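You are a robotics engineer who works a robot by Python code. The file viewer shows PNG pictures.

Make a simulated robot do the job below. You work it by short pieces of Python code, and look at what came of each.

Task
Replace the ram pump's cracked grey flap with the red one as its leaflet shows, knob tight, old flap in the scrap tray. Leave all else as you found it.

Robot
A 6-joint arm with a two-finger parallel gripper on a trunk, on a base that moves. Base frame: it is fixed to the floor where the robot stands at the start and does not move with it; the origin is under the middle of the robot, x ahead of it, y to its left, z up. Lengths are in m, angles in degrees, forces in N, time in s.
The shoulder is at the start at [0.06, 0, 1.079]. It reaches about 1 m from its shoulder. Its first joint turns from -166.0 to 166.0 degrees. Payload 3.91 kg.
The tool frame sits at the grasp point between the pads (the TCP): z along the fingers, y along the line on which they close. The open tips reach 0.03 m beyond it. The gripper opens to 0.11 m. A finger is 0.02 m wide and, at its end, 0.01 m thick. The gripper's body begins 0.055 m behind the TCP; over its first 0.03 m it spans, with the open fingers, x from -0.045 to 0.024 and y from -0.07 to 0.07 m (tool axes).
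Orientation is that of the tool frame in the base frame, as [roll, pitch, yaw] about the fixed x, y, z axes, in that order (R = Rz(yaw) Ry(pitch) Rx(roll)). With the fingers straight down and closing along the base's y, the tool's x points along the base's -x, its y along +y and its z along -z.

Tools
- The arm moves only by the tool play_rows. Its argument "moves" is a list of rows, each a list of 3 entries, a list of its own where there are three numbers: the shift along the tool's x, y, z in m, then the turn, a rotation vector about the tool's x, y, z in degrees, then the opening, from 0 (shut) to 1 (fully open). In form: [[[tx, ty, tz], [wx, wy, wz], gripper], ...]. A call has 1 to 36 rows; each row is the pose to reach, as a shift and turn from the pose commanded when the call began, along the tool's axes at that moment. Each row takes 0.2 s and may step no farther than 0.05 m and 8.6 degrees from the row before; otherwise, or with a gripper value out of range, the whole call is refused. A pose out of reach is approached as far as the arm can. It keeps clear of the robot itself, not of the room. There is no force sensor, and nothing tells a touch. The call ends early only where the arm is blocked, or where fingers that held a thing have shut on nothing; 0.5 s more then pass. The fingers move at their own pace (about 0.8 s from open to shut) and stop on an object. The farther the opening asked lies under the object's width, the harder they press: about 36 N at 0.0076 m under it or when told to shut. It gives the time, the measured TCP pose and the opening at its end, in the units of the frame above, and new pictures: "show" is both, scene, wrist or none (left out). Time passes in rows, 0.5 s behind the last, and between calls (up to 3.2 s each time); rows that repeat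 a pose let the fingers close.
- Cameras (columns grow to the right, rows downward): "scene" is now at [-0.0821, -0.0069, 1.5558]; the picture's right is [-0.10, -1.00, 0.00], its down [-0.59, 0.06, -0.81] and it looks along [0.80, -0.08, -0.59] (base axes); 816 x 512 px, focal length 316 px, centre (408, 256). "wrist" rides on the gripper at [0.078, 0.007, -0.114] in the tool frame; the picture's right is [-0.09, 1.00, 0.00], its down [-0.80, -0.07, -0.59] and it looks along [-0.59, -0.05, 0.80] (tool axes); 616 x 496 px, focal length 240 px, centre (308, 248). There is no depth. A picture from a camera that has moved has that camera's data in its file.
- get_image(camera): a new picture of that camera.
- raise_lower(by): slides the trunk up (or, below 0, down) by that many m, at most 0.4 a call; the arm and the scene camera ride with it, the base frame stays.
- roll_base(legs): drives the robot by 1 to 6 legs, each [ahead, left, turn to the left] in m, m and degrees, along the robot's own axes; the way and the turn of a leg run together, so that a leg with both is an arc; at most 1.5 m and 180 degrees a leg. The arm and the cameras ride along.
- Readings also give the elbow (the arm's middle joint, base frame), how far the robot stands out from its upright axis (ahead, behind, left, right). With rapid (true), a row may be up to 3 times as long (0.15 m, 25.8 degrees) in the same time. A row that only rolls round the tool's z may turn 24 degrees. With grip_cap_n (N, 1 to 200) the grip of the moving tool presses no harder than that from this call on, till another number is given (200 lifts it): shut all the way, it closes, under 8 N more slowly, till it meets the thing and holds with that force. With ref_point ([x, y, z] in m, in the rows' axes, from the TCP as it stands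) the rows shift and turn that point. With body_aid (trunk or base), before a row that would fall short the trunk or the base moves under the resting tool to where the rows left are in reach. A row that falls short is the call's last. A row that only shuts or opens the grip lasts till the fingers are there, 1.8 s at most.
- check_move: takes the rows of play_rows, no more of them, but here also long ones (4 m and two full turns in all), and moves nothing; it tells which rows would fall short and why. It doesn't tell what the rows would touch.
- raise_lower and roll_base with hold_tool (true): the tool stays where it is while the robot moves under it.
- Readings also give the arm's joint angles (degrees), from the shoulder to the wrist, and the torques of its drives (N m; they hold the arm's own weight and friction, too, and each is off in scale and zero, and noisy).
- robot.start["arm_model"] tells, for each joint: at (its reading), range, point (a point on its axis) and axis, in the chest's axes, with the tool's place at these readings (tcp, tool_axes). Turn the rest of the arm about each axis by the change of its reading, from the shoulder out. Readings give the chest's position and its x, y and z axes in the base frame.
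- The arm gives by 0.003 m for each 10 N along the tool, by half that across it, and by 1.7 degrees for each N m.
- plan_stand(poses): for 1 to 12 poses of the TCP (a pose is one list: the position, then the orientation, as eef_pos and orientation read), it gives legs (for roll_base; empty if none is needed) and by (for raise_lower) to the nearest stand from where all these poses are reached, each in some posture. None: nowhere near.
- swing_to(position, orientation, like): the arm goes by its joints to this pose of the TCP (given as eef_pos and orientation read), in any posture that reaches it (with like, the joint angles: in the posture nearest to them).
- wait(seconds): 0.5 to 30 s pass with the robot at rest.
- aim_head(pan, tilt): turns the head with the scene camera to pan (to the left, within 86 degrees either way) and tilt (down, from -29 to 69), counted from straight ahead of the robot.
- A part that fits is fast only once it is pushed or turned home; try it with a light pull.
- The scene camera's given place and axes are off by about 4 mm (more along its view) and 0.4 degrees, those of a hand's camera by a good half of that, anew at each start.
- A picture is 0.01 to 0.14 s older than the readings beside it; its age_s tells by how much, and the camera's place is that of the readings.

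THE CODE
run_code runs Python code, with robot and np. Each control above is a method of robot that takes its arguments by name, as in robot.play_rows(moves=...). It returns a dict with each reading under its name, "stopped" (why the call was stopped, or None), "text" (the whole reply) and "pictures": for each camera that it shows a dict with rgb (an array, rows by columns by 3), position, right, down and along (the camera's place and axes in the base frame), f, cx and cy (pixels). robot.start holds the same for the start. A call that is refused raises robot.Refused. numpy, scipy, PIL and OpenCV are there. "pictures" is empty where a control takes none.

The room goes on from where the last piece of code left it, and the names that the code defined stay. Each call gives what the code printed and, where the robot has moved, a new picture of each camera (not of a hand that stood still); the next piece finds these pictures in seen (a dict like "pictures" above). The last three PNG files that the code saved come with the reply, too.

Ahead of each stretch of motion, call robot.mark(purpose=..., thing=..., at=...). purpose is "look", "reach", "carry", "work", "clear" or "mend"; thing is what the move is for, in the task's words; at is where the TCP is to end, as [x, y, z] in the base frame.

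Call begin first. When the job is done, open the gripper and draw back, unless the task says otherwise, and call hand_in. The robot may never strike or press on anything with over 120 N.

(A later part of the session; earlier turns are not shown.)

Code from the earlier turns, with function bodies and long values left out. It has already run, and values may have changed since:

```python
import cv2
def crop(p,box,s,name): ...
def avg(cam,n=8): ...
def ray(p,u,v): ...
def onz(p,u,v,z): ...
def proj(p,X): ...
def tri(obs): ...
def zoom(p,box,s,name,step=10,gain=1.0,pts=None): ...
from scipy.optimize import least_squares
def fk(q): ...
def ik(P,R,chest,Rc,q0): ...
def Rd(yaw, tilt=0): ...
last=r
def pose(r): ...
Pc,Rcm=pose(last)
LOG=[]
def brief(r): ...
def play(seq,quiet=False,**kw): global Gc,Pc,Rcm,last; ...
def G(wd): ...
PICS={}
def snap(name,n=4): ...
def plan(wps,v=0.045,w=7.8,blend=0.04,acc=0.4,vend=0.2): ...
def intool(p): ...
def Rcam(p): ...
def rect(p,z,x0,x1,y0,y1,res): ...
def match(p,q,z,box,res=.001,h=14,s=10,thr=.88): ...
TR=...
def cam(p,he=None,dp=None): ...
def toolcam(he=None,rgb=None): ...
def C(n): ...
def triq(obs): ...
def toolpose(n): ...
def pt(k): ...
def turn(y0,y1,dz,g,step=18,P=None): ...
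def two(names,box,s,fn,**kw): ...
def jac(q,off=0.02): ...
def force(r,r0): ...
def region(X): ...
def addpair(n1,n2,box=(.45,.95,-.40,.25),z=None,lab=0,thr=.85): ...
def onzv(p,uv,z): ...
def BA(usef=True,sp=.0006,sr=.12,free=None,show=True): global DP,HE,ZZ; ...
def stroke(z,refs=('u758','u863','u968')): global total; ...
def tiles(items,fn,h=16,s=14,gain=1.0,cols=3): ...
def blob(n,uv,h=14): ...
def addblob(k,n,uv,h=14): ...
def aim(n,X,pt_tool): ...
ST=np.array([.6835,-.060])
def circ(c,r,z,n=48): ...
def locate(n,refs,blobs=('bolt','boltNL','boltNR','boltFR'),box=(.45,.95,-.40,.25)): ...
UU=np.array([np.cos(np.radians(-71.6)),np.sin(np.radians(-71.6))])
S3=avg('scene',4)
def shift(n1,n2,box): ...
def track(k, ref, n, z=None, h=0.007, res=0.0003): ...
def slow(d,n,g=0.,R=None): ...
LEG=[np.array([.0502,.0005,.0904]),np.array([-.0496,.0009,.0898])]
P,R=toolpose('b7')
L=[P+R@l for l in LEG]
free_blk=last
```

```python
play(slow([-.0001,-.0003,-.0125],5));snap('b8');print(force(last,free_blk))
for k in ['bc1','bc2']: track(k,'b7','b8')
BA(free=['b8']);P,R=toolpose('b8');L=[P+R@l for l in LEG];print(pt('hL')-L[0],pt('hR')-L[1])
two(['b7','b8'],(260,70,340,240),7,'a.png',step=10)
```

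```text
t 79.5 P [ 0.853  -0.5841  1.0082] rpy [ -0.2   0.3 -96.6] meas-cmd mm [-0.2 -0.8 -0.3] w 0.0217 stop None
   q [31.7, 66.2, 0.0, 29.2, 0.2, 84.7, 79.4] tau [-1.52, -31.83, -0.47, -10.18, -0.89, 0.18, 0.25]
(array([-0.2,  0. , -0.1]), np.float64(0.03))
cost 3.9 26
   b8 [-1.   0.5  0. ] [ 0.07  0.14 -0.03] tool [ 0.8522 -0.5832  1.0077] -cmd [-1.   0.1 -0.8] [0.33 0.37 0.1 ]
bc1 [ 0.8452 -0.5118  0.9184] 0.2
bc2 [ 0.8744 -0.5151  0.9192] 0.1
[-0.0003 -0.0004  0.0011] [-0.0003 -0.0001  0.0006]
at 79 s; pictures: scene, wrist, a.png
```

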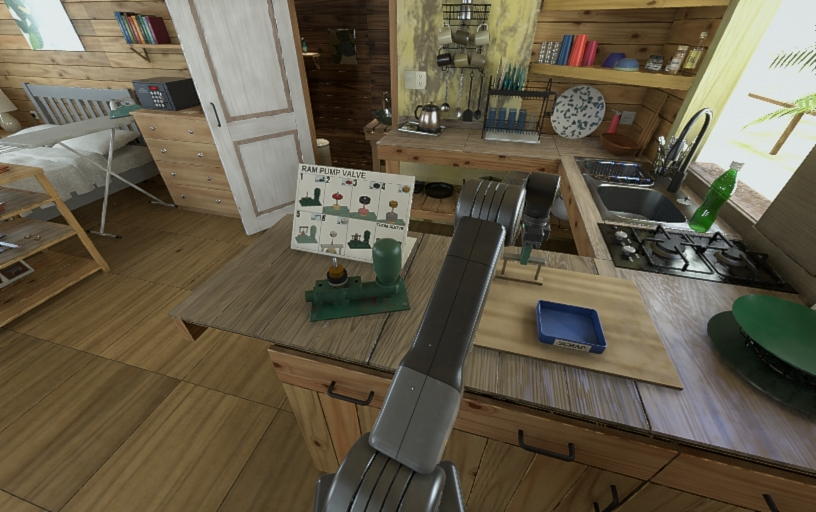

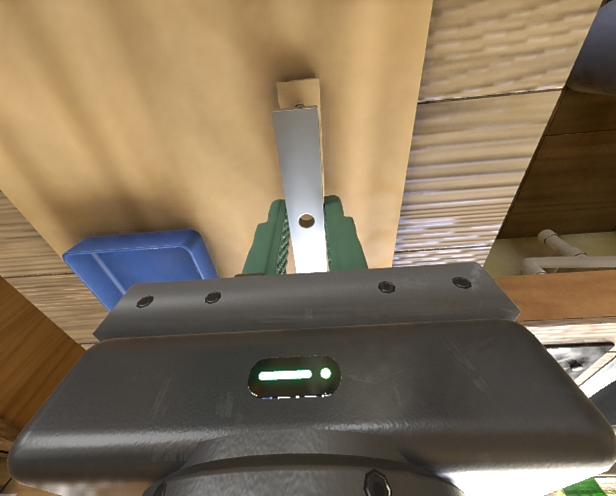

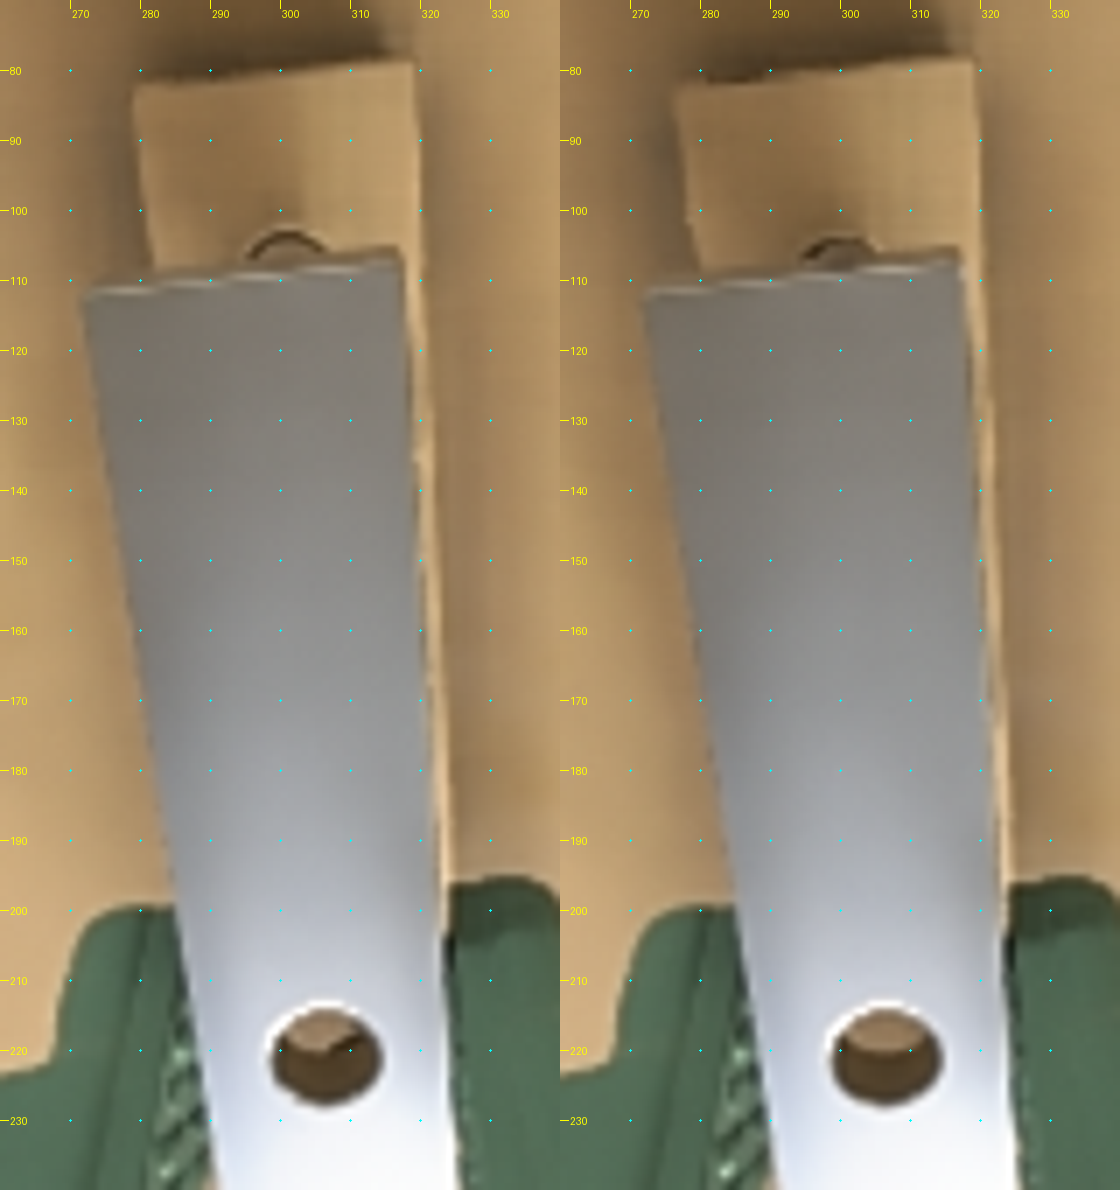

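```python
play(slow([0,0,-.0032],2));snap('b9');print(force(last,free_blk))
for k in ['bc1','bc2']: track(k,'b8','b9')
BA(free=['b9'])
```

```text
t 80.0 P [ 0.8517 -0.5836  1.0052] rpy [ -0.1   0.3 -96.6] meas-cmd mm [-1.5 -0.3 -0.1] w 0.0217 stop None
   q [31.8, 66.2, 0.0, 29.7, 0.3, 84.2, 79.4] tau [-0.62, -30.49, -0.23, -8.61, -0.67, 0.27, 0.18]
(array([0.5, 0. , 2.7]), np.float64(-0.04))
cost 4.5 30
   b9 [0.  1.1 0.1] [0.16 0.   0.01] tool [ 0.8517 -0.5833  1.0045] -cmd [-1.5  0.  -0.8] [0.44 0.19 0.16]
bc1 [ 0.8452 -0.5118  0.9184] 0.2
bc2 [ 0.8744 -0.5152  0.9192] 0.2
at 80 s; pictures: scene, wrist
```

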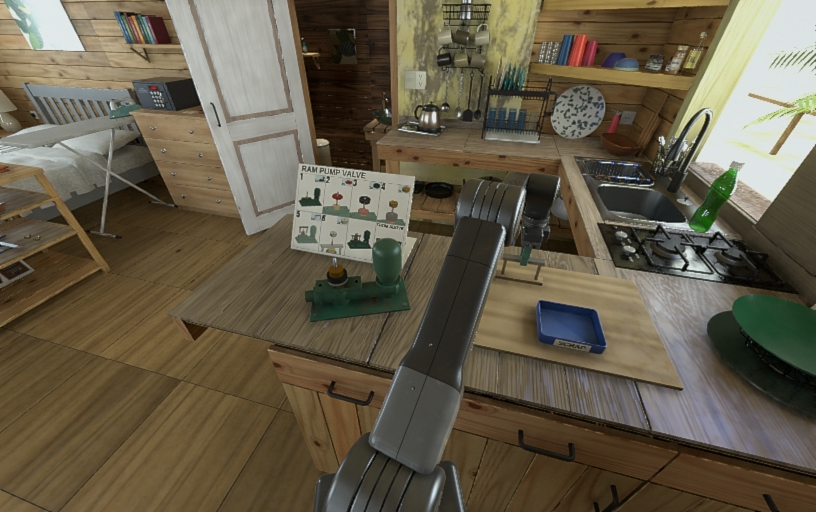

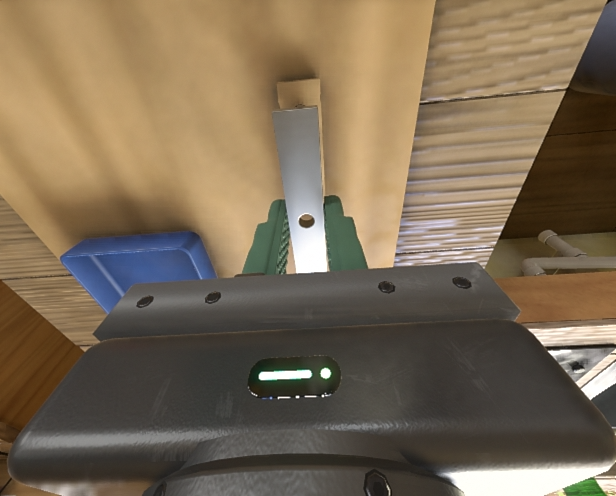

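```python
BLK_CMD=Pc.copy();BLK_R=Rcm.copy()
robot.mark(purpose='clear',thing='bridge',at=(BLK_CMD+[0,0,.05]).tolist())
play([(Pc.copy(),Rcm.copy(),G(.04))],quiet=True);snap('b10')
robot.mark(purpose='reach',thing='brass weight',at=[.683,-.060,1.033])
play(plan([(BLK_CMD+[0,0,.06],None,None,.03),([.76,-.30,1.165],Rd(-45),G(.05)),([.684,-.07,1.165],Rd(0),G(.056)),([.6828,-.0602,1.10],None,None,.025)],blend=.035));a=snap('w1')
locate('w1',['k5','u443','u758'])
zoom(a,(230,90,390,250),8,'a.png',gain=1.3);two(['b9','b10'],(260,70,340,240),5,'b.png')
```

```text
t 85.8 P [ 0.6826 -0.0613  1.099 ] rpy [ 0.   0.2 -0. ] meas-cmd mm [-0.2 -1.1 -1. ] w 0.056 stop None
   q [-17.8, 37.9, 0.0, 67.6, 0.1, 74.6, 32.4] tau [-0.27, -21.1, -0.32, -8.36, -0.68, 0.34, 0.18]
[24, 25, 22]
bolt [-0.4  1.1] 90
boltNL [-0.8  1.1] 166
boltNR [0.2 0.7] 88
cost 67.0 188
   w1 [-0.5  0.9 -0.2] [-0.06  0.06  0.07] tool [ 0.6831 -0.0613  1.0994] -cmd [ 0.3 -1.1 -0.6] [0.01 0.19 0.11]
bolt [0.7136 0.0241 0.9071] 0.3
boltNR [ 0.6886 -0.2482  0.9071] 0.6
boltNL [ 0.6094 -0.0108  0.9082] 0.2
at 86 s; pictures: scene, wrist, a.png, b.png
```

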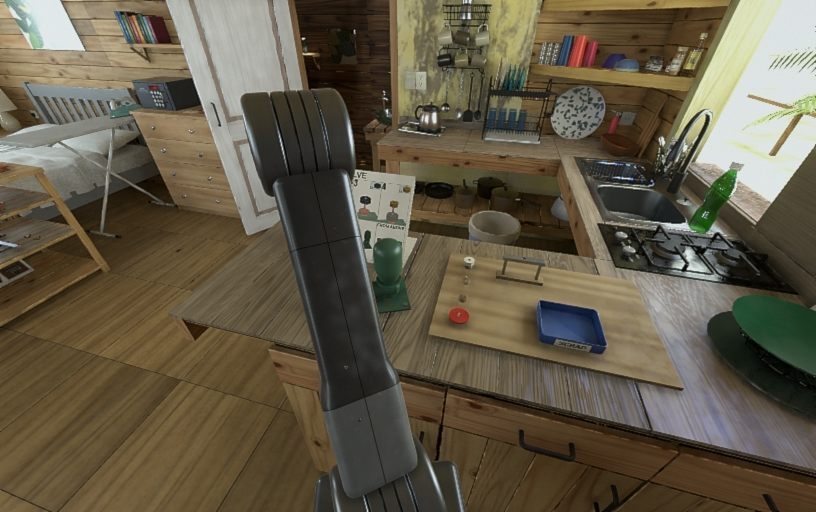

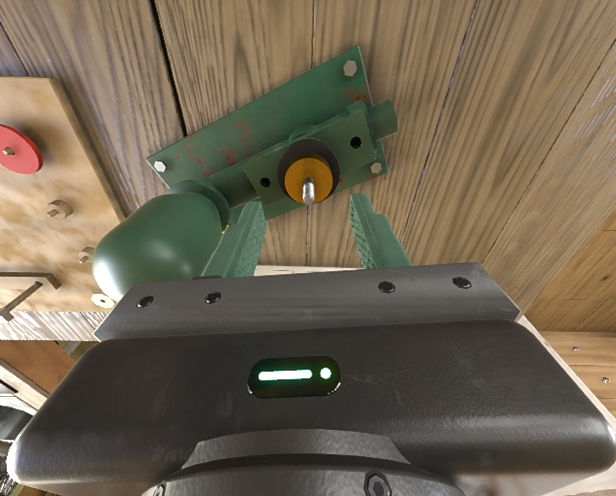

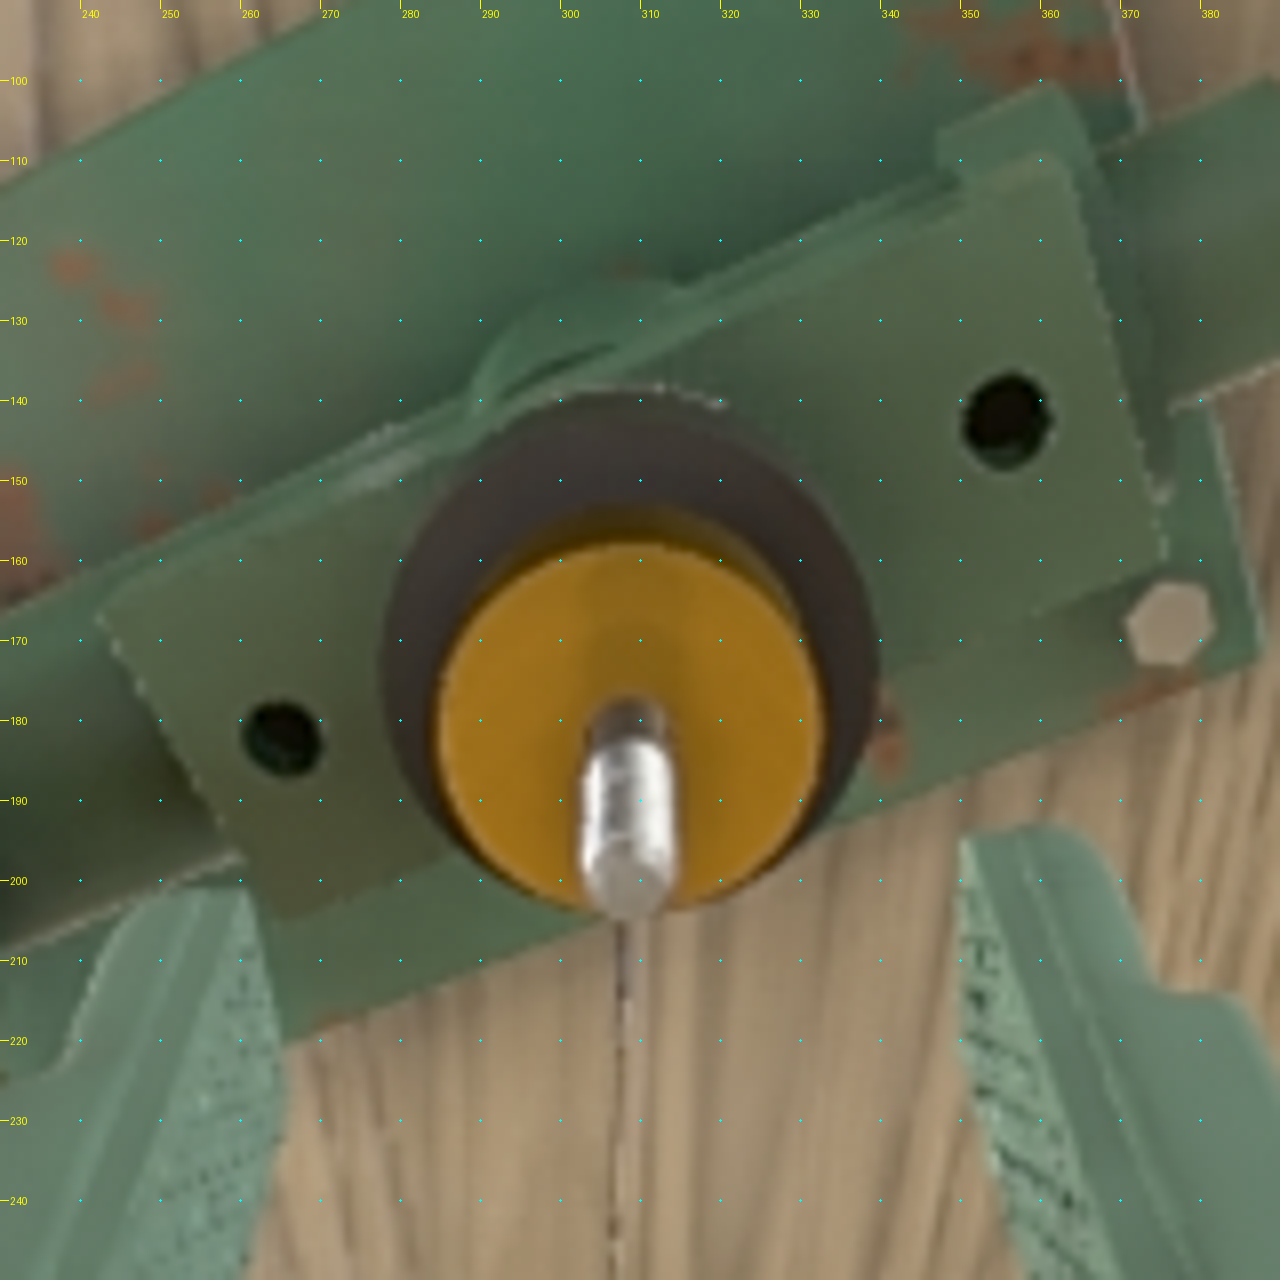

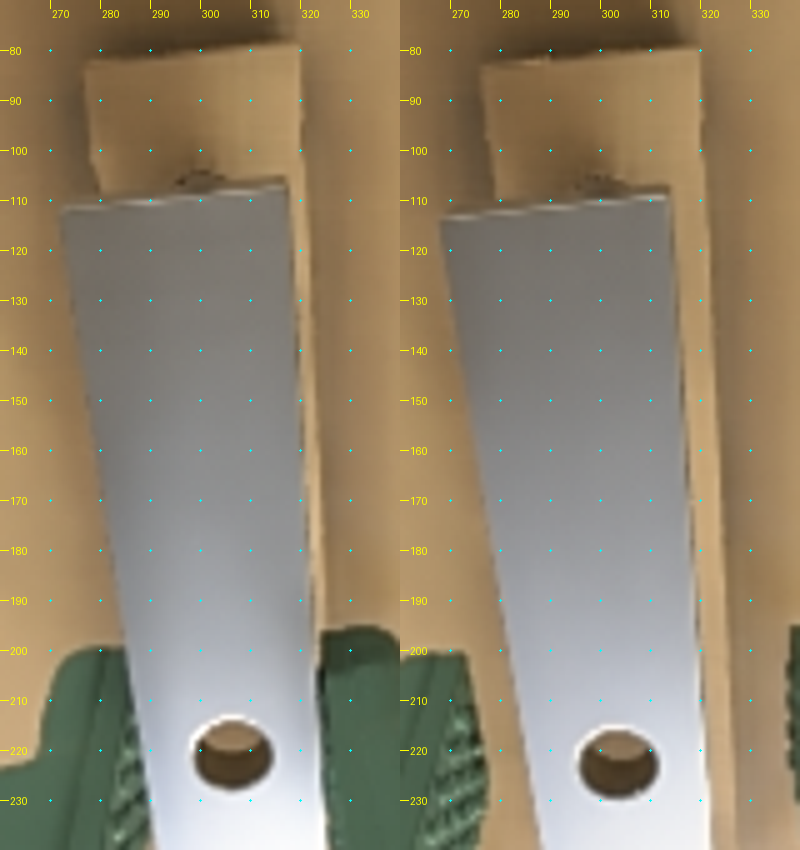

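```python
from scipy.ndimage import map_coordinates,gaussian_filter1d
def fitcirc(p,c,r,z,a0=0,a1=360,span=.0025,fixr=False,skip=None,it=2):
    I=p['rgb'].astype(float);c=np.array(c[:2],float)
    for _ in range(it):
        Q=[]
        for t in np.arange(a0,a1,4):
            if skip and skip(t): continue
            d=np.array([np.cos(np.radians(t)),np.sin(np.radians(t))]);rs=np.linspace(r-span,r+span,51)
            uv=proj(p,np.c_[c+np.outer(rs,d),np.full(51,z)])-.5
            v=np.array([map_coordinates(I[...,k],[uv[:,1],uv[:,0]],order=1) for k in range(3)])
            g=np.linalg.norm(gaussian_filter1d(v,.0004/(rs[1]-rs[0]),axis=1,order=1,mode='nearest'),axis=0);i=g.argmax()
            if 2<i<48: Q.append(c+rs[i]*d)
        Q=np.array(Q)
        s=least_squares(lambda x:np.linalg.norm(Q-x[:2],axis=1)-(r if fixr else x[2]),np.r_[c,r],loss='cauchy',f_scale=.00015,x_scale=.001)
        c=s.x[:2];r=r if fixr else s.x[2];span=min(span,.0014)
    return c,round(r,5),int((np.abs(s.fun)<.00025).sum()),len(Q)
addblob('fL','w1',(355.7,142.5),11);addblob('fR','w1',(265.3,182.2),9)
print(onz(C('w1'),*TR['fL']['w1'],.963),onz(C('w1'),*TR['fR']['w1'],.963))
print(fitcirc(C('w1'),ST,.02,1.016),fitcirc(C('b1'),ST,.02,1.016),fitcirc(C('k6'),ST,.02,1.016,-50,90))
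TR['stem']={'b1':(306.7,196.5),'b2':(306.3,236.3),'b3':(306.3,235.4),'b4':(307.7,223.3),'w1':(308.6,200.6)}
print(tri([(C(n),*uv) for n,uv in TR['stem'].items()]))
print(fitcirc(C('w1'),ST,.028,1.0,60,300))
```

```text
fL w1 [355.84 142.66] [0.1 0.2] 99
fR w1 [265.41 182.41] [0.1 0.2] 73
[ 0.668  -0.0121  0.963 ] [ 0.7    -0.1072  0.963 ]
(array([ 0.6839, -0.0596]), np.float64(0.02015), 72, 90) (array([ 0.6835, -0.06  ]), np.float64(0.02017), 57, 90) (array([ 0.6825, -0.06  ]), np.float64(0.02094), 27, 35)
(array([ 0.6835, -0.0598,  1.0521]), [array([ 0.2, -0.4]), array([-0.2,  0.3]), array([-0.1, -0.2]), array([0.1, 0.1]), array([-0.1,  0.1])])
(array([ 0.6838, -0.0596]), np.float64(0.02789), 52, 60)
at 86 s; pictures: none, as the robot has not moved
```

```python
ST=np.array([.6837,-.0597])
T=aim('w1',[*ST,1.016],[0,0,.017]);print(T);W_CMD=T.copy()
play(plan([(T,None,G(.052))],v=.022));snap('w2');free_w=last
play([(T,Rcm.copy(),0.)]);snap('w3');print(force(last,free_w))
robot.mark(purpose='carry',thing='brass weight',at=[.8105,-.4178,.952])
play(plan([(T+[0,0,.033],None,0.)],v=.012));snap('w4');print(force(last,free_w))
for n in ['w2','w3','w4']: locate(n,['w1','k5'],('boltNL','boltNR'))
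two(['w2','w3','w4'],(258,140,355,270),5,'a.png',gain=1.3)
```

```text
[ 0.6834 -0.0586  1.0336]
t 87.2 P [ 0.6826 -0.0585  1.0329] rpy [ 0.   0.2 -0.1] meas-cmd mm [-0.8  0.1 -0.7] w 0.0529 stop None
   q [-18.0, 42.1, 0.0, 71.9, 0.1, 66.0, 32.6] tau [-0.73, -21.29, -0.54, -7.11, -0.64, 0.19, 0.2]
t 88.5 P [ 0.683  -0.0591  1.0329] rpy [-0.1  0.3 -0.1] meas-cmd mm [-0.4 -0.5 -0.7] w 0.0379 stop None
   q [-18.0, 42.2, 0.0, 71.9, 0.1, 66.1, 32.6] tau [-1.73, -21.68, -0.44, -7.68, -0.49, 0.08, 0.22]
(array([ 0.2, -1.3, -0.9]), np.float64(0.02))
t 89.8 P [ 0.6837 -0.0586  1.0663] rpy [-0.1  0.3 -0.1] meas-cmd mm [ 0.3 -0.  -0.3] w 0.0379 stop None
   q [-18.0, 40.1, 0.0, 69.7, 0.1, 70.5, 32.6] tau [-0.98, -21.79, -0.56, -8.86, -0.71, 0.32, 0.3]
(array([ 0.2, -0.5, -3. ]), np.float64(0.1))
[23, 23]
boltNL [0.5 0.1] 274
boltNR [ 0.1 -0.2] 123
cost 52.2 124
   w2 [ 0.2 -0.3 -0.1] [-0.04  0.01  0.07] tool [ 0.6836 -0.0586  1.0337] -cmd [ 0.2 -0.1  0.1] [-0.02  0.19  0.01]
boltNR [ 0.6886 -0.2482  0.9071] 0.6
boltNL [ 0.6094 -0.0108  0.9082] 0.3
[29, 31]
boltNL [ 0.6 -0.1] 271
boltNR [-0.  -0.3] 125
cost 61.1 156
   w3 [ 0.2 -0.4  0. ] [ 0.01 -0.01  0.05] tool [ 0.6836 -0.0592  1.0333] -cmd [ 0.1 -0.6 -0.3] [-0.07  0.27 -0.03]
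boltNR [ 0.6886 -0.2482  0.9072] 0.6
boltNL [ 0.6094 -0.0108  0.9084] 0.3
[36, 41]
boltNL [0.7 1.2] 211
boltNR [1.  0.3] 104
cost 59.7 194
   w4 [-0.4 -0.6  0.3] [-0.04  0.08  0.15] tool [ 0.6839 -0.059   1.066 ] -cmd [ 0.5 -0.4 -0.6] [-0.16  0.27  0.07]
boltNR [ 0.6887 -0.2482  0.9072] 0.6
boltNL [ 0.6094 -0.0108  0.9084] 0.3
at 90 s; pictures: scene, wrist, a.png
```

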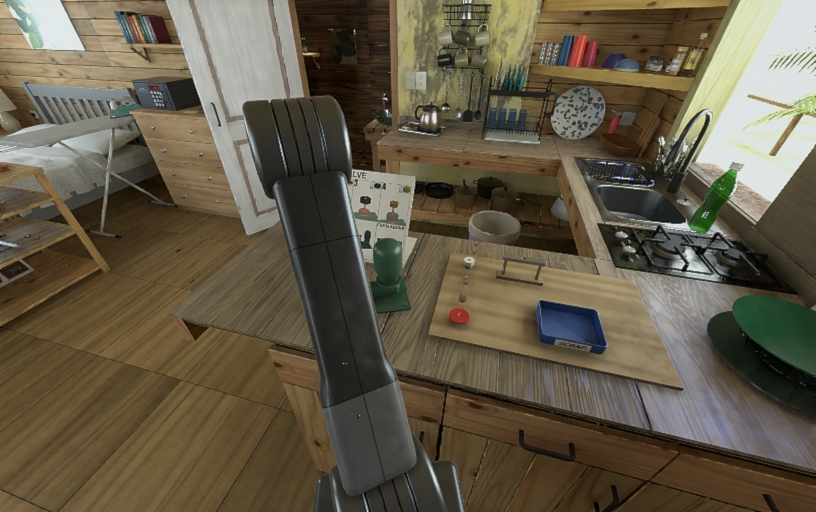

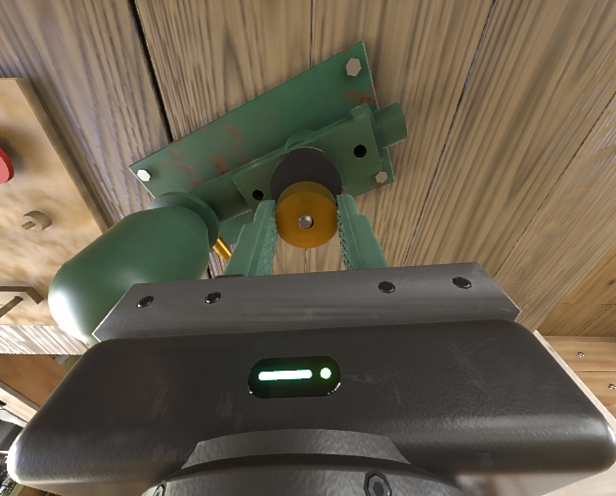

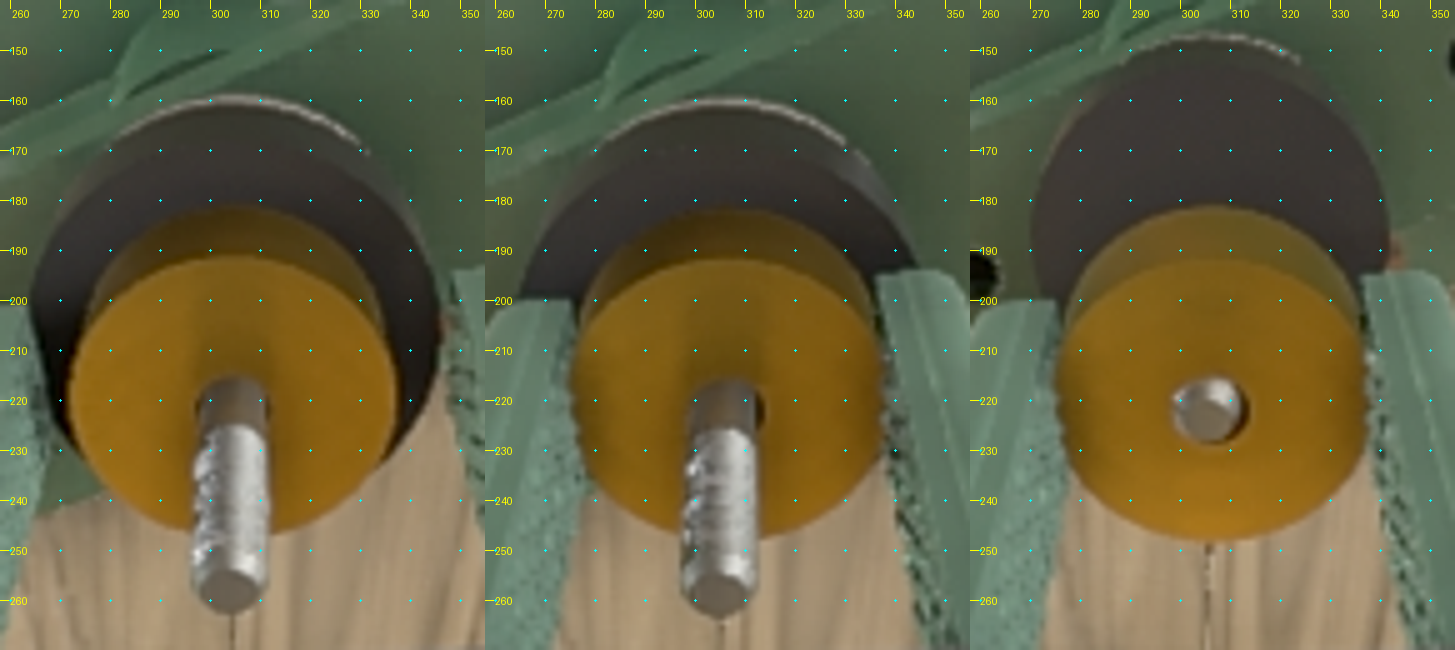

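```python
P3=np.array([.8105,-.4178,.9187]);P2=np.array([.7318,-.4092,.9187])
play(plan([(W_CMD+[0,0,.062],None,0.,.014),(W_CMD+[0,0,.135],None,0.),([.775,-.31,1.168],None,0.),([.811,-.4178,1.10],None,0.),([.811,-.4178,1.03],None,0.,.025)],blend=.035));a=snap('w5');free_p=last
print(fitcirc(toolcam(rgb=a['rgb']),[0,0],.02,.0173))
locate('w5',['c1','c2'],box=(.6,1.0,-.45,-.1))
tiles([('w5',P2,[P2,P2+[0,0,.0115]]),('w5',P3,[P3,P3+[0,0,.0115]])],'a.png',h=22,s=14,cols=2)
```

```text
t 94.2 P [ 0.8101 -0.4204  1.029 ] rpy [ 0.   0.3 -0.1] meas-cmd mm [-0.9 -2.6 -1. ] w 0.0379 stop None
   q [18.9, 52.0, 0.0, 54.2, 0.0, 74.0, -4.2] tau [-1.14, -26.75, -0.35, -8.43, -0.9, 0.17, 0.24]
(array([-0.0009,  0.0003]), np.float64(0.02005), 68, 90)
[17, 8]
boltFR [0.6 1.3] 193
cost 25.6 70
   w5 [-0.2 -0.3 -0.1] [-0.01  0.09  0.16] tool [ 0.8107 -0.4203  1.0284] -cmd [-0.3 -2.5 -1.6] [-0.05  0.36  0.13]
boltFR [ 0.7926 -0.2134  0.9068] 0.4
at 94 s; pictures: scene, wrist, a.png
```

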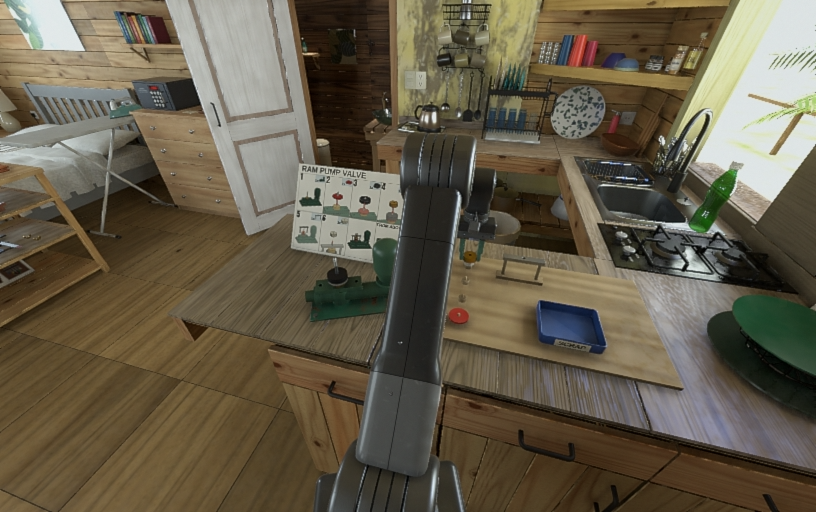

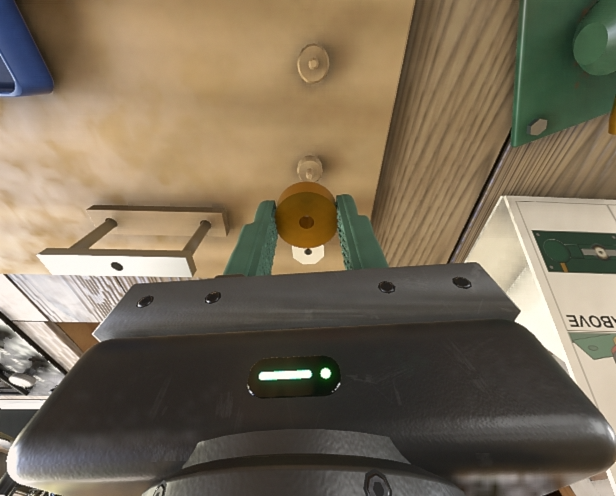

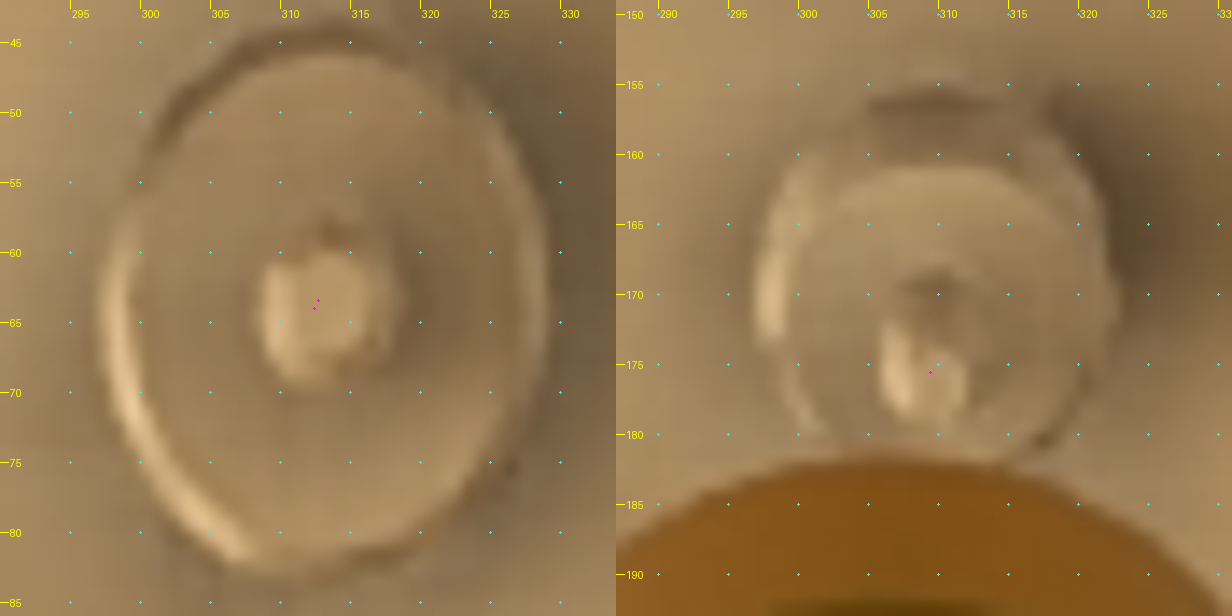

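```python
TR['p2t']['w5']=(312.4,64.4);TR['p3t']['w5']=(309.1,176.5)
BX=(.6,1.0,-.45,-.1)
T=aim('w5',P3+[.0005,0,0],[-.0009,.0003,.0333]);T[1]=Pc[1]+.0006;print(T)
play(plan([(T+[0,0,.016],None,0.)],v=.022));snap('w6');free_p=last
track('p2t','w5','w6',h=.005);locate('w6',['w5','c3'],(),box=BX)
T=aim('w6',P3+[.0005,0,0],[-.0009,.0003,.0333]);print(T-Pc)
if np.linalg.norm((T-Pc)[:2])<.0022:
    play(plan([(T+[0,0,.012],None,0.),(T-[0,0,.0008],None,0.)],v=.007,blend=.002));snap('w7');print(force(last,free_p));locate('w7',['w6'],(),box=BX)
    two(['w6','w7'],(258,140,355,270),5,'a.png',gain=1.3)
```

```text
[ 0.8106 -0.4172  0.9536]
t 96.4 P [ 0.8105 -0.4179  0.9693] rpy [ 0.   0.3 -0.1] meas-cmd mm [-0.1 -0.7 -0.3] w 0.0379 stop None
   q [18.7, 55.8, 0.0, 57.2, -0.1, 67.2, -4.0] tau [-1.35, -27.66, -0.5, -8.39, -0.76, 0.33, 0.25]
[23, 5]
cost 22.3 70
   w6 [ 0.2 -0.4  1.1] [ 0.09 -0.02  0.13] tool [ 0.8104 -0.418   0.9694] -cmd [-0.3 -0.8 -0.2] [-0.01  0.32  0.1 ]
p2t [ 0.7324 -0.4094  0.9308] 0.2
[-0.0001 -0.0001 -0.0174]
t 97.8 P [ 0.8108 -0.4181  0.9514] rpy [0.  0.5 0. ] meas-cmd mm [ 0.2 -0.8  0. ] w 0.0379 stop None
   q [18.7, 57.2, 0.0, 57.6, 0.0, 65.3, -4.0] tau [-0.5, -26.66, -0.71, -8.29, -0.71, 0.15, 0.22]
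(array([-0.8,  0.6,  1.8]), np.float64(-0.03))
[9]
cost 10.2 24
   w7 [ 0.  -0.2 -0.2] [-0.03  0.01  0.04] tool [ 0.8107 -0.4175  0.9506] -cmd [ 0.2 -0.2 -0.8] [-0.05  0.25  0.02]
at 98 s; pictures: scene, wrist, a.png
```

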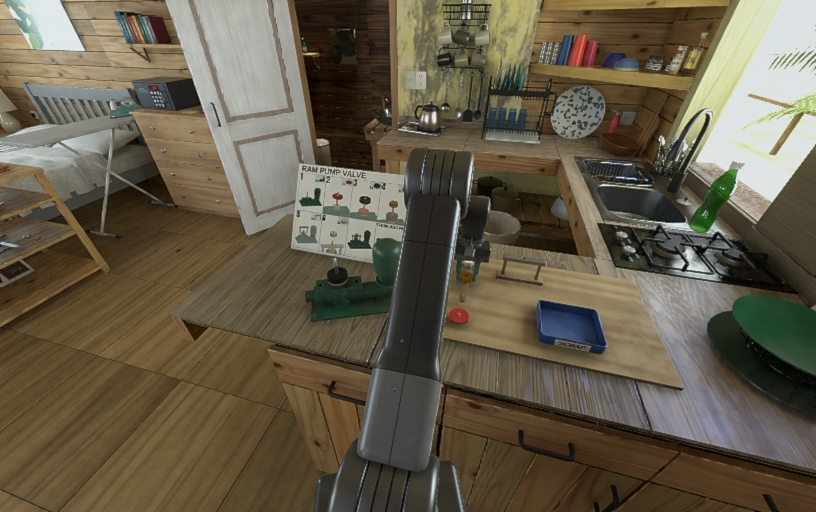

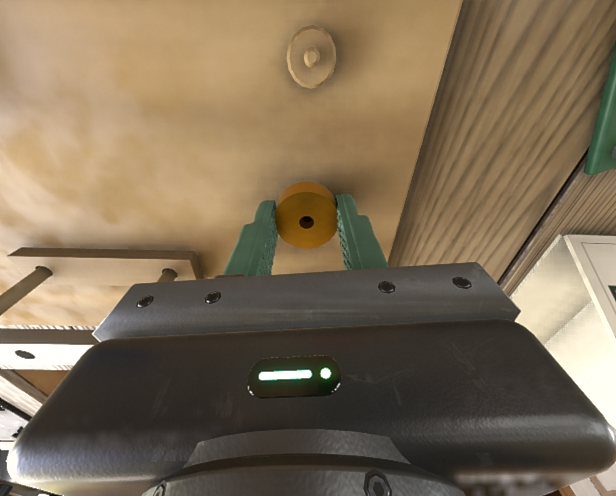

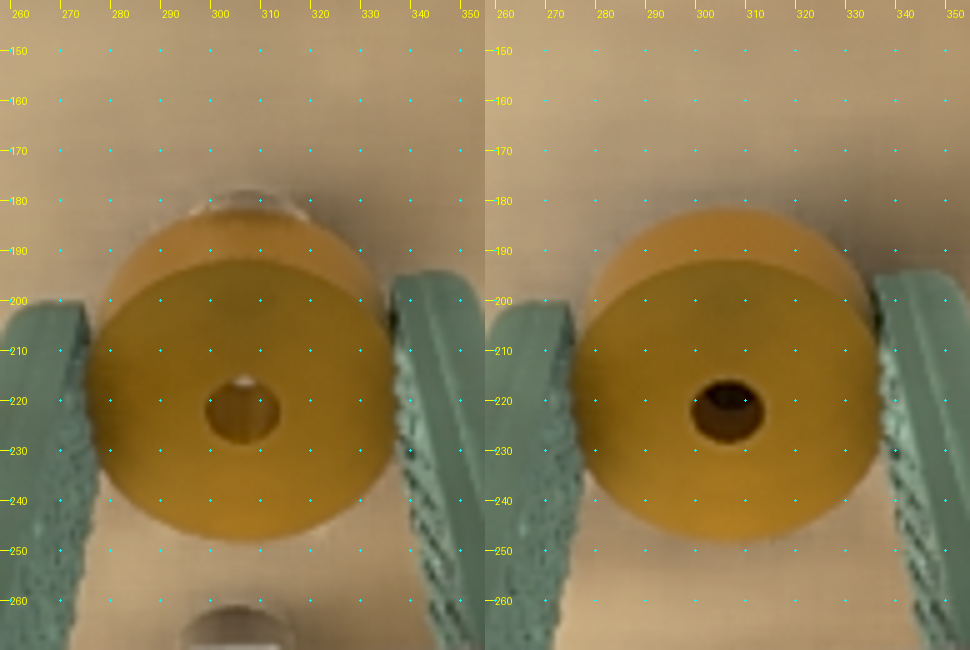

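```python
BRASS_CMD=Pc.copy()
robot.mark(purpose='clear',thing='brass weight',at=(Pc+[0,0,.05]).tolist())
play([(Pc.copy(),Rcm.copy(),G(.054))],quiet=True);snap('w8')
robot.mark(purpose='reach',thing='dark weight',at=[.6835,-.0595,1.018])
play(plan([(BRASS_CMD+[0,0,.07],None,None,.03),([.775,-.31,1.16],None,G(.066)),([.6835,-.0593,1.16],None,G(.072)),([.6835,-.0593,1.07],None,None,.025)],blend=.04));a=snap('d1')
locate('d1',['w1','w4'],('boltNL','boltNR','bolt'))
for k in ['fL','fR']: addblob(k,'d1',proj(C('d1'),onz(C('w1'),*TR[k]['w1'],.963)),10)
print(fitcirc(C('d1'),ST,.028,1.0),onz(C('d1'),*TR['fL']['d1'],.963),onz(C('d1'),*TR['fR']['d1'],.963))
zoom(a,(230,110,390,250),7,'a.png',gain=1.3,pts=proj(C('d1'),np.vstack([circ(ST,.028,1.0),circ(ST,.004,1.0,12),circ(ST,.003,1.052,12)])));two(['w7','w8'],(258,140,355,270),4,'b.png')
```

```text
t 102.9 P [ 0.6826 -0.0608  1.0704] rpy [ 0.   0.1 -0.1] meas-cmd mm [-0.9 -1.5  0.4] w 0.0727 stop None
   q [-17.9, 39.6, 0.0, 69.5, 0.2, 70.8, 32.6] tau [-0.27, -21.14, -0.28, -7.37, -0.67, 0.11, 0.21]
[40, 44]
boltNL [-0.3 -0.6] 202
boltNR [-0.2 -0.6] 102
bolt [-0.1 -0.2] 100
cost 50.0 232
   d1 [0.5 0.  0.5] [ 0.03 -0.    0.05] tool [ 0.6836 -0.0593  1.071 ] -cmd [ 0.1 -0.   1. ] [ 0.06  0.1  -0.05]
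bolt [0.7136 0.024  0.9074] 0.3
boltNR [ 0.6887 -0.2481  0.9072] 0.7
boltNL [ 0.6094 -0.0108  0.9084] 0.3
fL d1 [358.95 149.6 ] [0.3 0. ] 122
fR d1 [258.97 192.96] [-0.1  0.1] 87
(array([ 0.6838, -0.0596]), np.float64(0.02797), 73, 90) [ 0.6681 -0.0119  0.963 ] [ 0.7001 -0.1073  0.963 ]
at 103 s; pictures: scene, wrist, a.png, b.png
```

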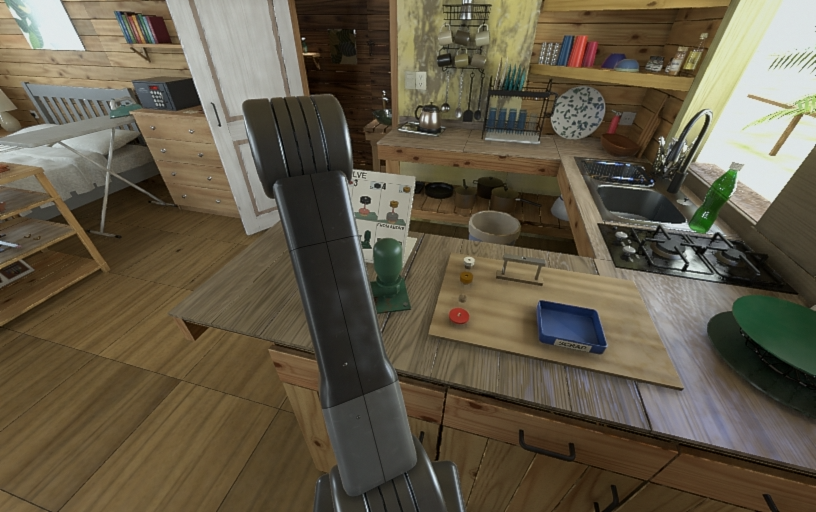

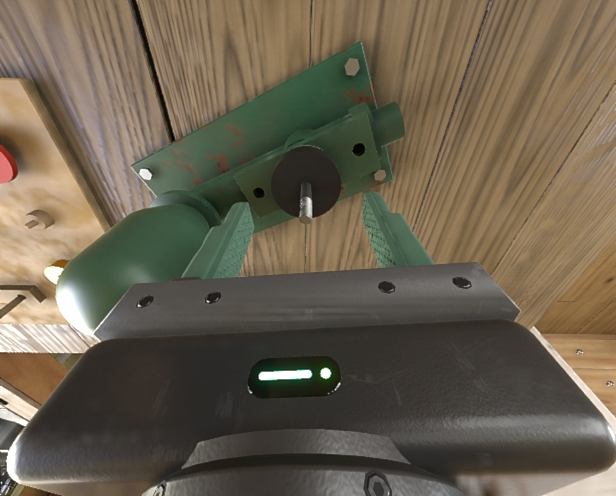

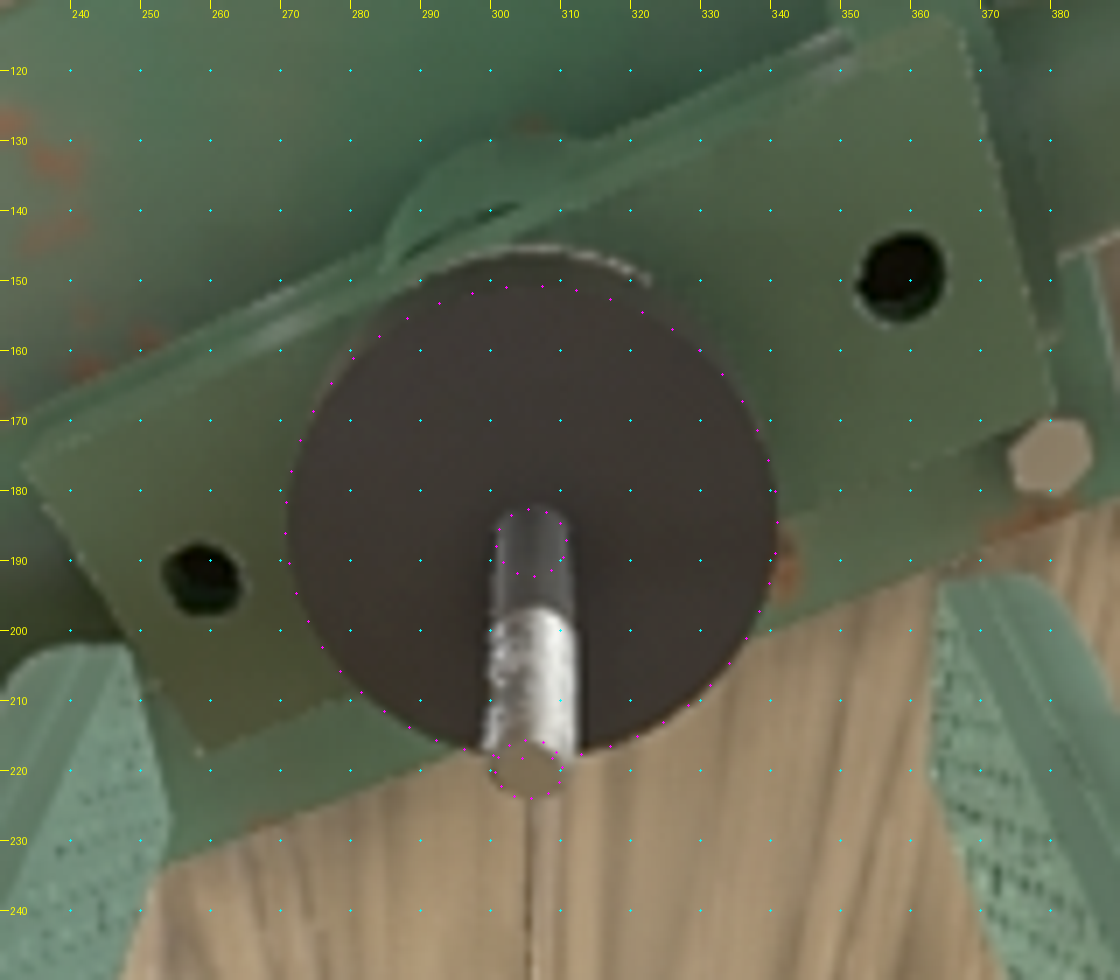

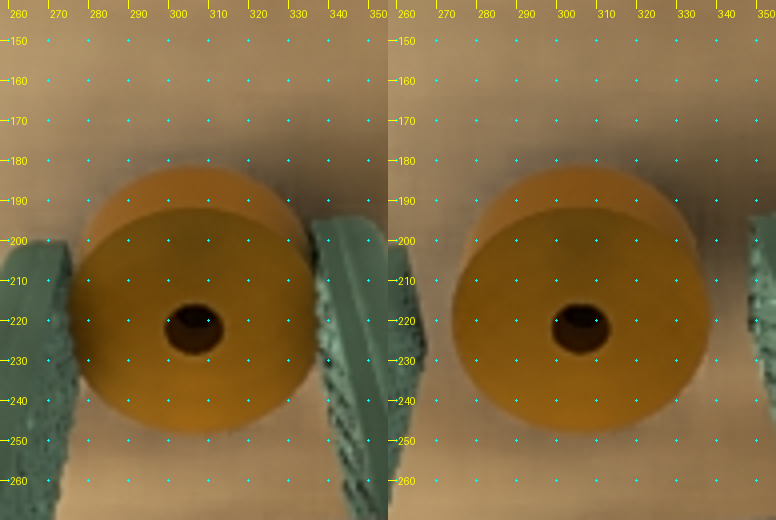

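```python
zs=np.arange(.96,1.01,.0005);vv=[proj(C('w3'),circ(ST,.028,z,200))[:,1].min() for z in zs];print([round(np.interp(v,vv,zs),4) for v in (168.3,160.9,159.1)])
T=np.array([.6835,-.0595,1.018]);D_CMD=T.copy()
play(plan([(T,None,G(.068))],v=.02));snap('d2');free_w=last
play([(T,Rcm.copy(),0.)]);snap('d3');print(force(last,free_w))
robot.mark(purpose='carry',thing='dark weight',at=[.732,-.409,.952])
play(plan([(T+[0,0,.048],None,0.)],v=.014));snap('d4');print(force(last,free_w))
for n in ['d3','d4']: locate(n,['w3','w4'],('boltNL','boltNR'))
two(['d2','d3','d4'],(248,140,365,275),4,'a.png',gain=1.4)
```

```text
[np.float64(1.001), np.float64(0.986), np.float64(0.982)]
t 104.2 P [ 0.6832 -0.0595  1.0188] rpy [-0.1  0.2 -0.1] meas-cmd mm [-0.3  0.   0.8] w 0.0698 stop None
   q [-18.0, 43.2, 0.0, 72.8, 0.2, 64.2, 32.6] tau [-1.39, -22.39, -0.57, -7.19, -0.64, 0.15, 0.28]
t 105.4 P [ 0.6828 -0.0602  1.0193] rpy [-0.1  0.3 -0.2] meas-cmd mm [-0.7 -0.7  1.3] w 0.0529 stop None
   q [-18.0, 43.3, 0.0, 72.5, 0.1, 64.4, 32.7] tau [-1.38, -19.93, -0.53, -7.67, -0.26, 0.12, 0.18]
(array([-0.2, -1.2,  2.5]), np.float64(-0.1))
t 106.9 P [ 0.6842 -0.0598  1.0674] rpy [-0.1  0.3 -0.2] meas-cmd mm [ 0.7 -0.3  1.4] w 0.0529 stop None
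   q [-17.9, 39.9, 0.0, 69.7, 0.1, 70.6, 32.6] tau [-0.61, -22.06, -0.51, -8.95, -0.76, 0.29, 0.22]
(array([-0.3,  0.1, -2. ]), np.float64(-0.06))
[43, 34]
boltNL [-1.2  0.9] 308
boltNR [-0.9  0.2] 146
cost 78.7 202
   d3 [-0.2  0.6  0.6] [ 0.   -0.02  0.02] tool [ 0.6845 -0.0595  1.0194] -cmd [ 1.  -0.   1.4] [-0.16  0.35 -0.17]
boltNR [ 0.6887 -0.2481  0.9073] 0.6
boltNL [ 0.6095 -0.0108  0.9084] 0.5
[32, 31]
boltNL [-1.1  1. ] 209
boltNR [-0.2  0.3] 103
cost 53.3 178
   d4 [-0.6  0.6  0.6] [0.06 0.04 0.08] tool [ 0.6836 -0.06    1.0676] -cmd [ 0.1 -0.5  1.6] [-0.13  0.3  -0.09]
boltNR [ 0.6887 -0.2481  0.9073] 0.6
boltNL [ 0.6095 -0.0108  0.9084] 0.5
at 107 s; pictures: scene, wrist, a.png
```

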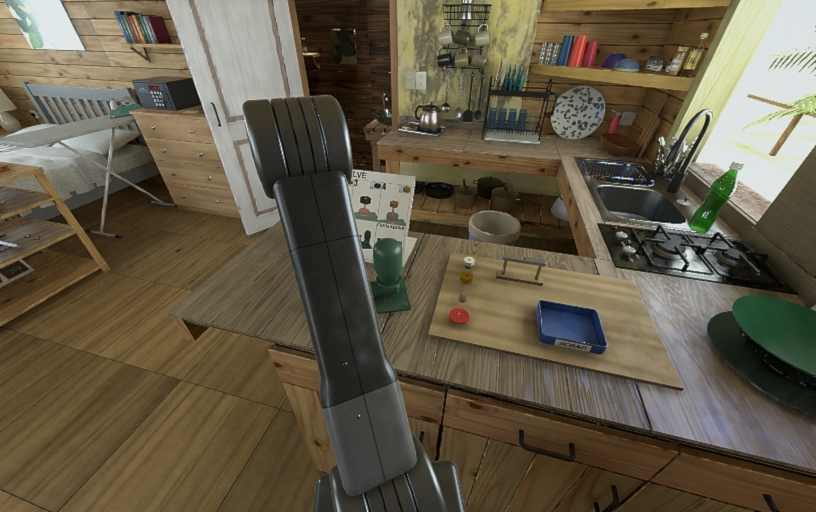

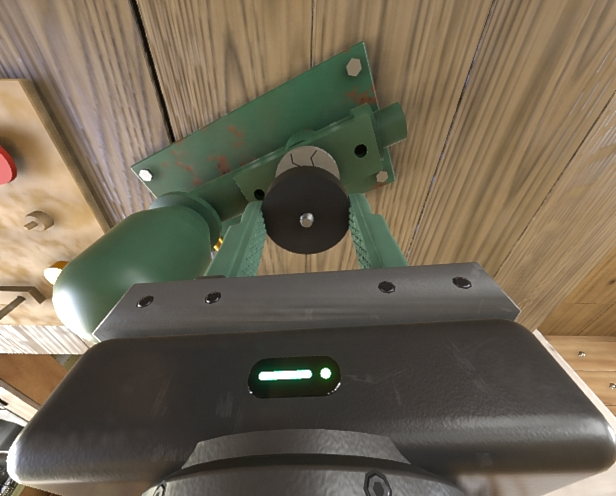

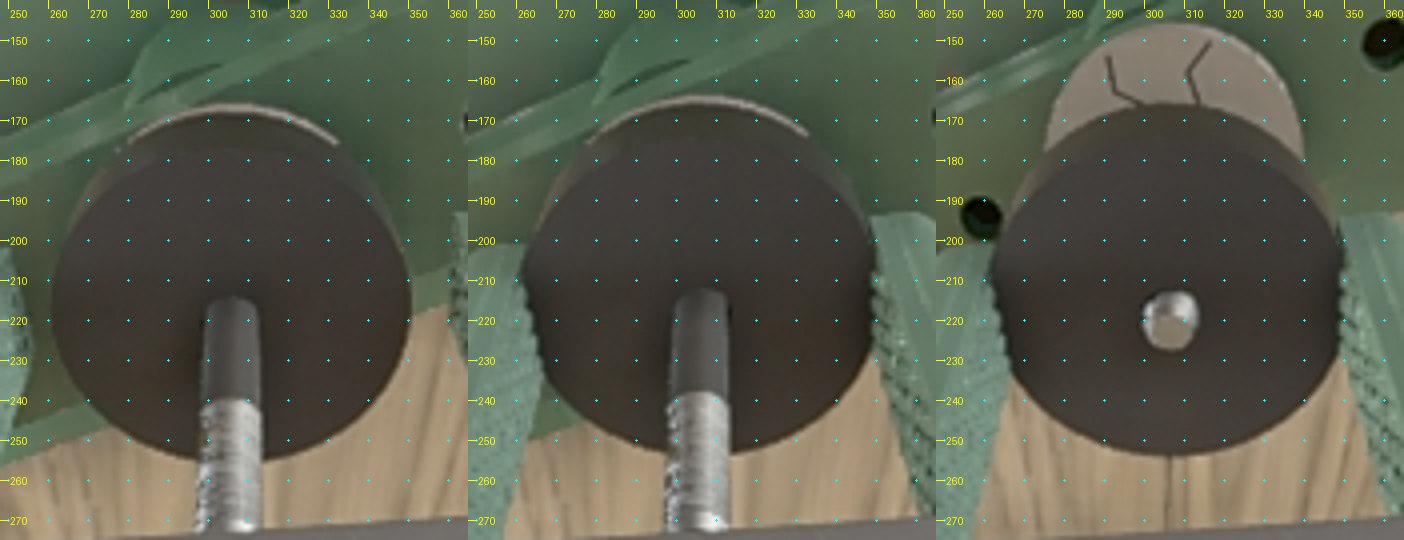

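```python
P2=np.array([.7323,-.4093,.9183])
play(plan([(D_CMD+[0,0,.078],None,0.,.014),(D_CMD+[0,0,.15],None,0.),([.722,-.32,1.168],None,0.),([.7325,-.409,1.11],None,0.),([.7325,-.409,1.04],None,0.,.025)],blend=.035));a=snap('d5')
dk=fitcirc(toolcam(rgb=a['rgb']),[0,0],.028,.019,110,250,fixr=True);print(dk,fitcirc(toolcam(rgb=PICS['d4']['rgb']),[0,0],.028,.019,110,250,fixr=True))
BX=(.45,1.0,-.45,-.1)
locate('d5',['w5','c1','w1'],('boltNR','boltFR'),box=BX)
P1=np.array([.654,-.401,.9183])
tiles([('d5',P1,[P1+[0,0,.0115]]),('d5',P2,circ(P2,.011,.9183))],'a.png',h=60,s=6,cols=2)
```

```text
t 111.0 P [ 0.7324 -0.4094  1.0382] rpy [-0.   0.3 -0.2] meas-cmd mm [-0.1 -0.4 -1.8] w 0.0529 stop None
   q [18.4, 41.9, 0.0, 71.2, 0.0, 67.1, -3.6] tau [-1.55, -23.53, -0.29, -8.59, -0.81, 0.33, 0.28]
(array([0.0007, 0.0002]), 0.028, 34, 35) (array([0.0007, 0.0002]), 0.028, 35, 35)
[25, 31, 4]
boltNR [-1.2  0.2] 214
boltFR [-1.   0.7] 102
cost 66.0 164
   d5 [0.6 0.6 0.3] [-0.04  0.08  0.19] tool [ 0.7335 -0.4099  1.039 ] -cmd [ 1.  -0.9 -1. ] [-0.07  0.4   0.02]
boltFR [ 0.7927 -0.2135  0.9068] 0.4
boltNR [ 0.6887 -0.2482  0.9072] 0.6
at 111 s; pictures: scene, wrist, a.png
```

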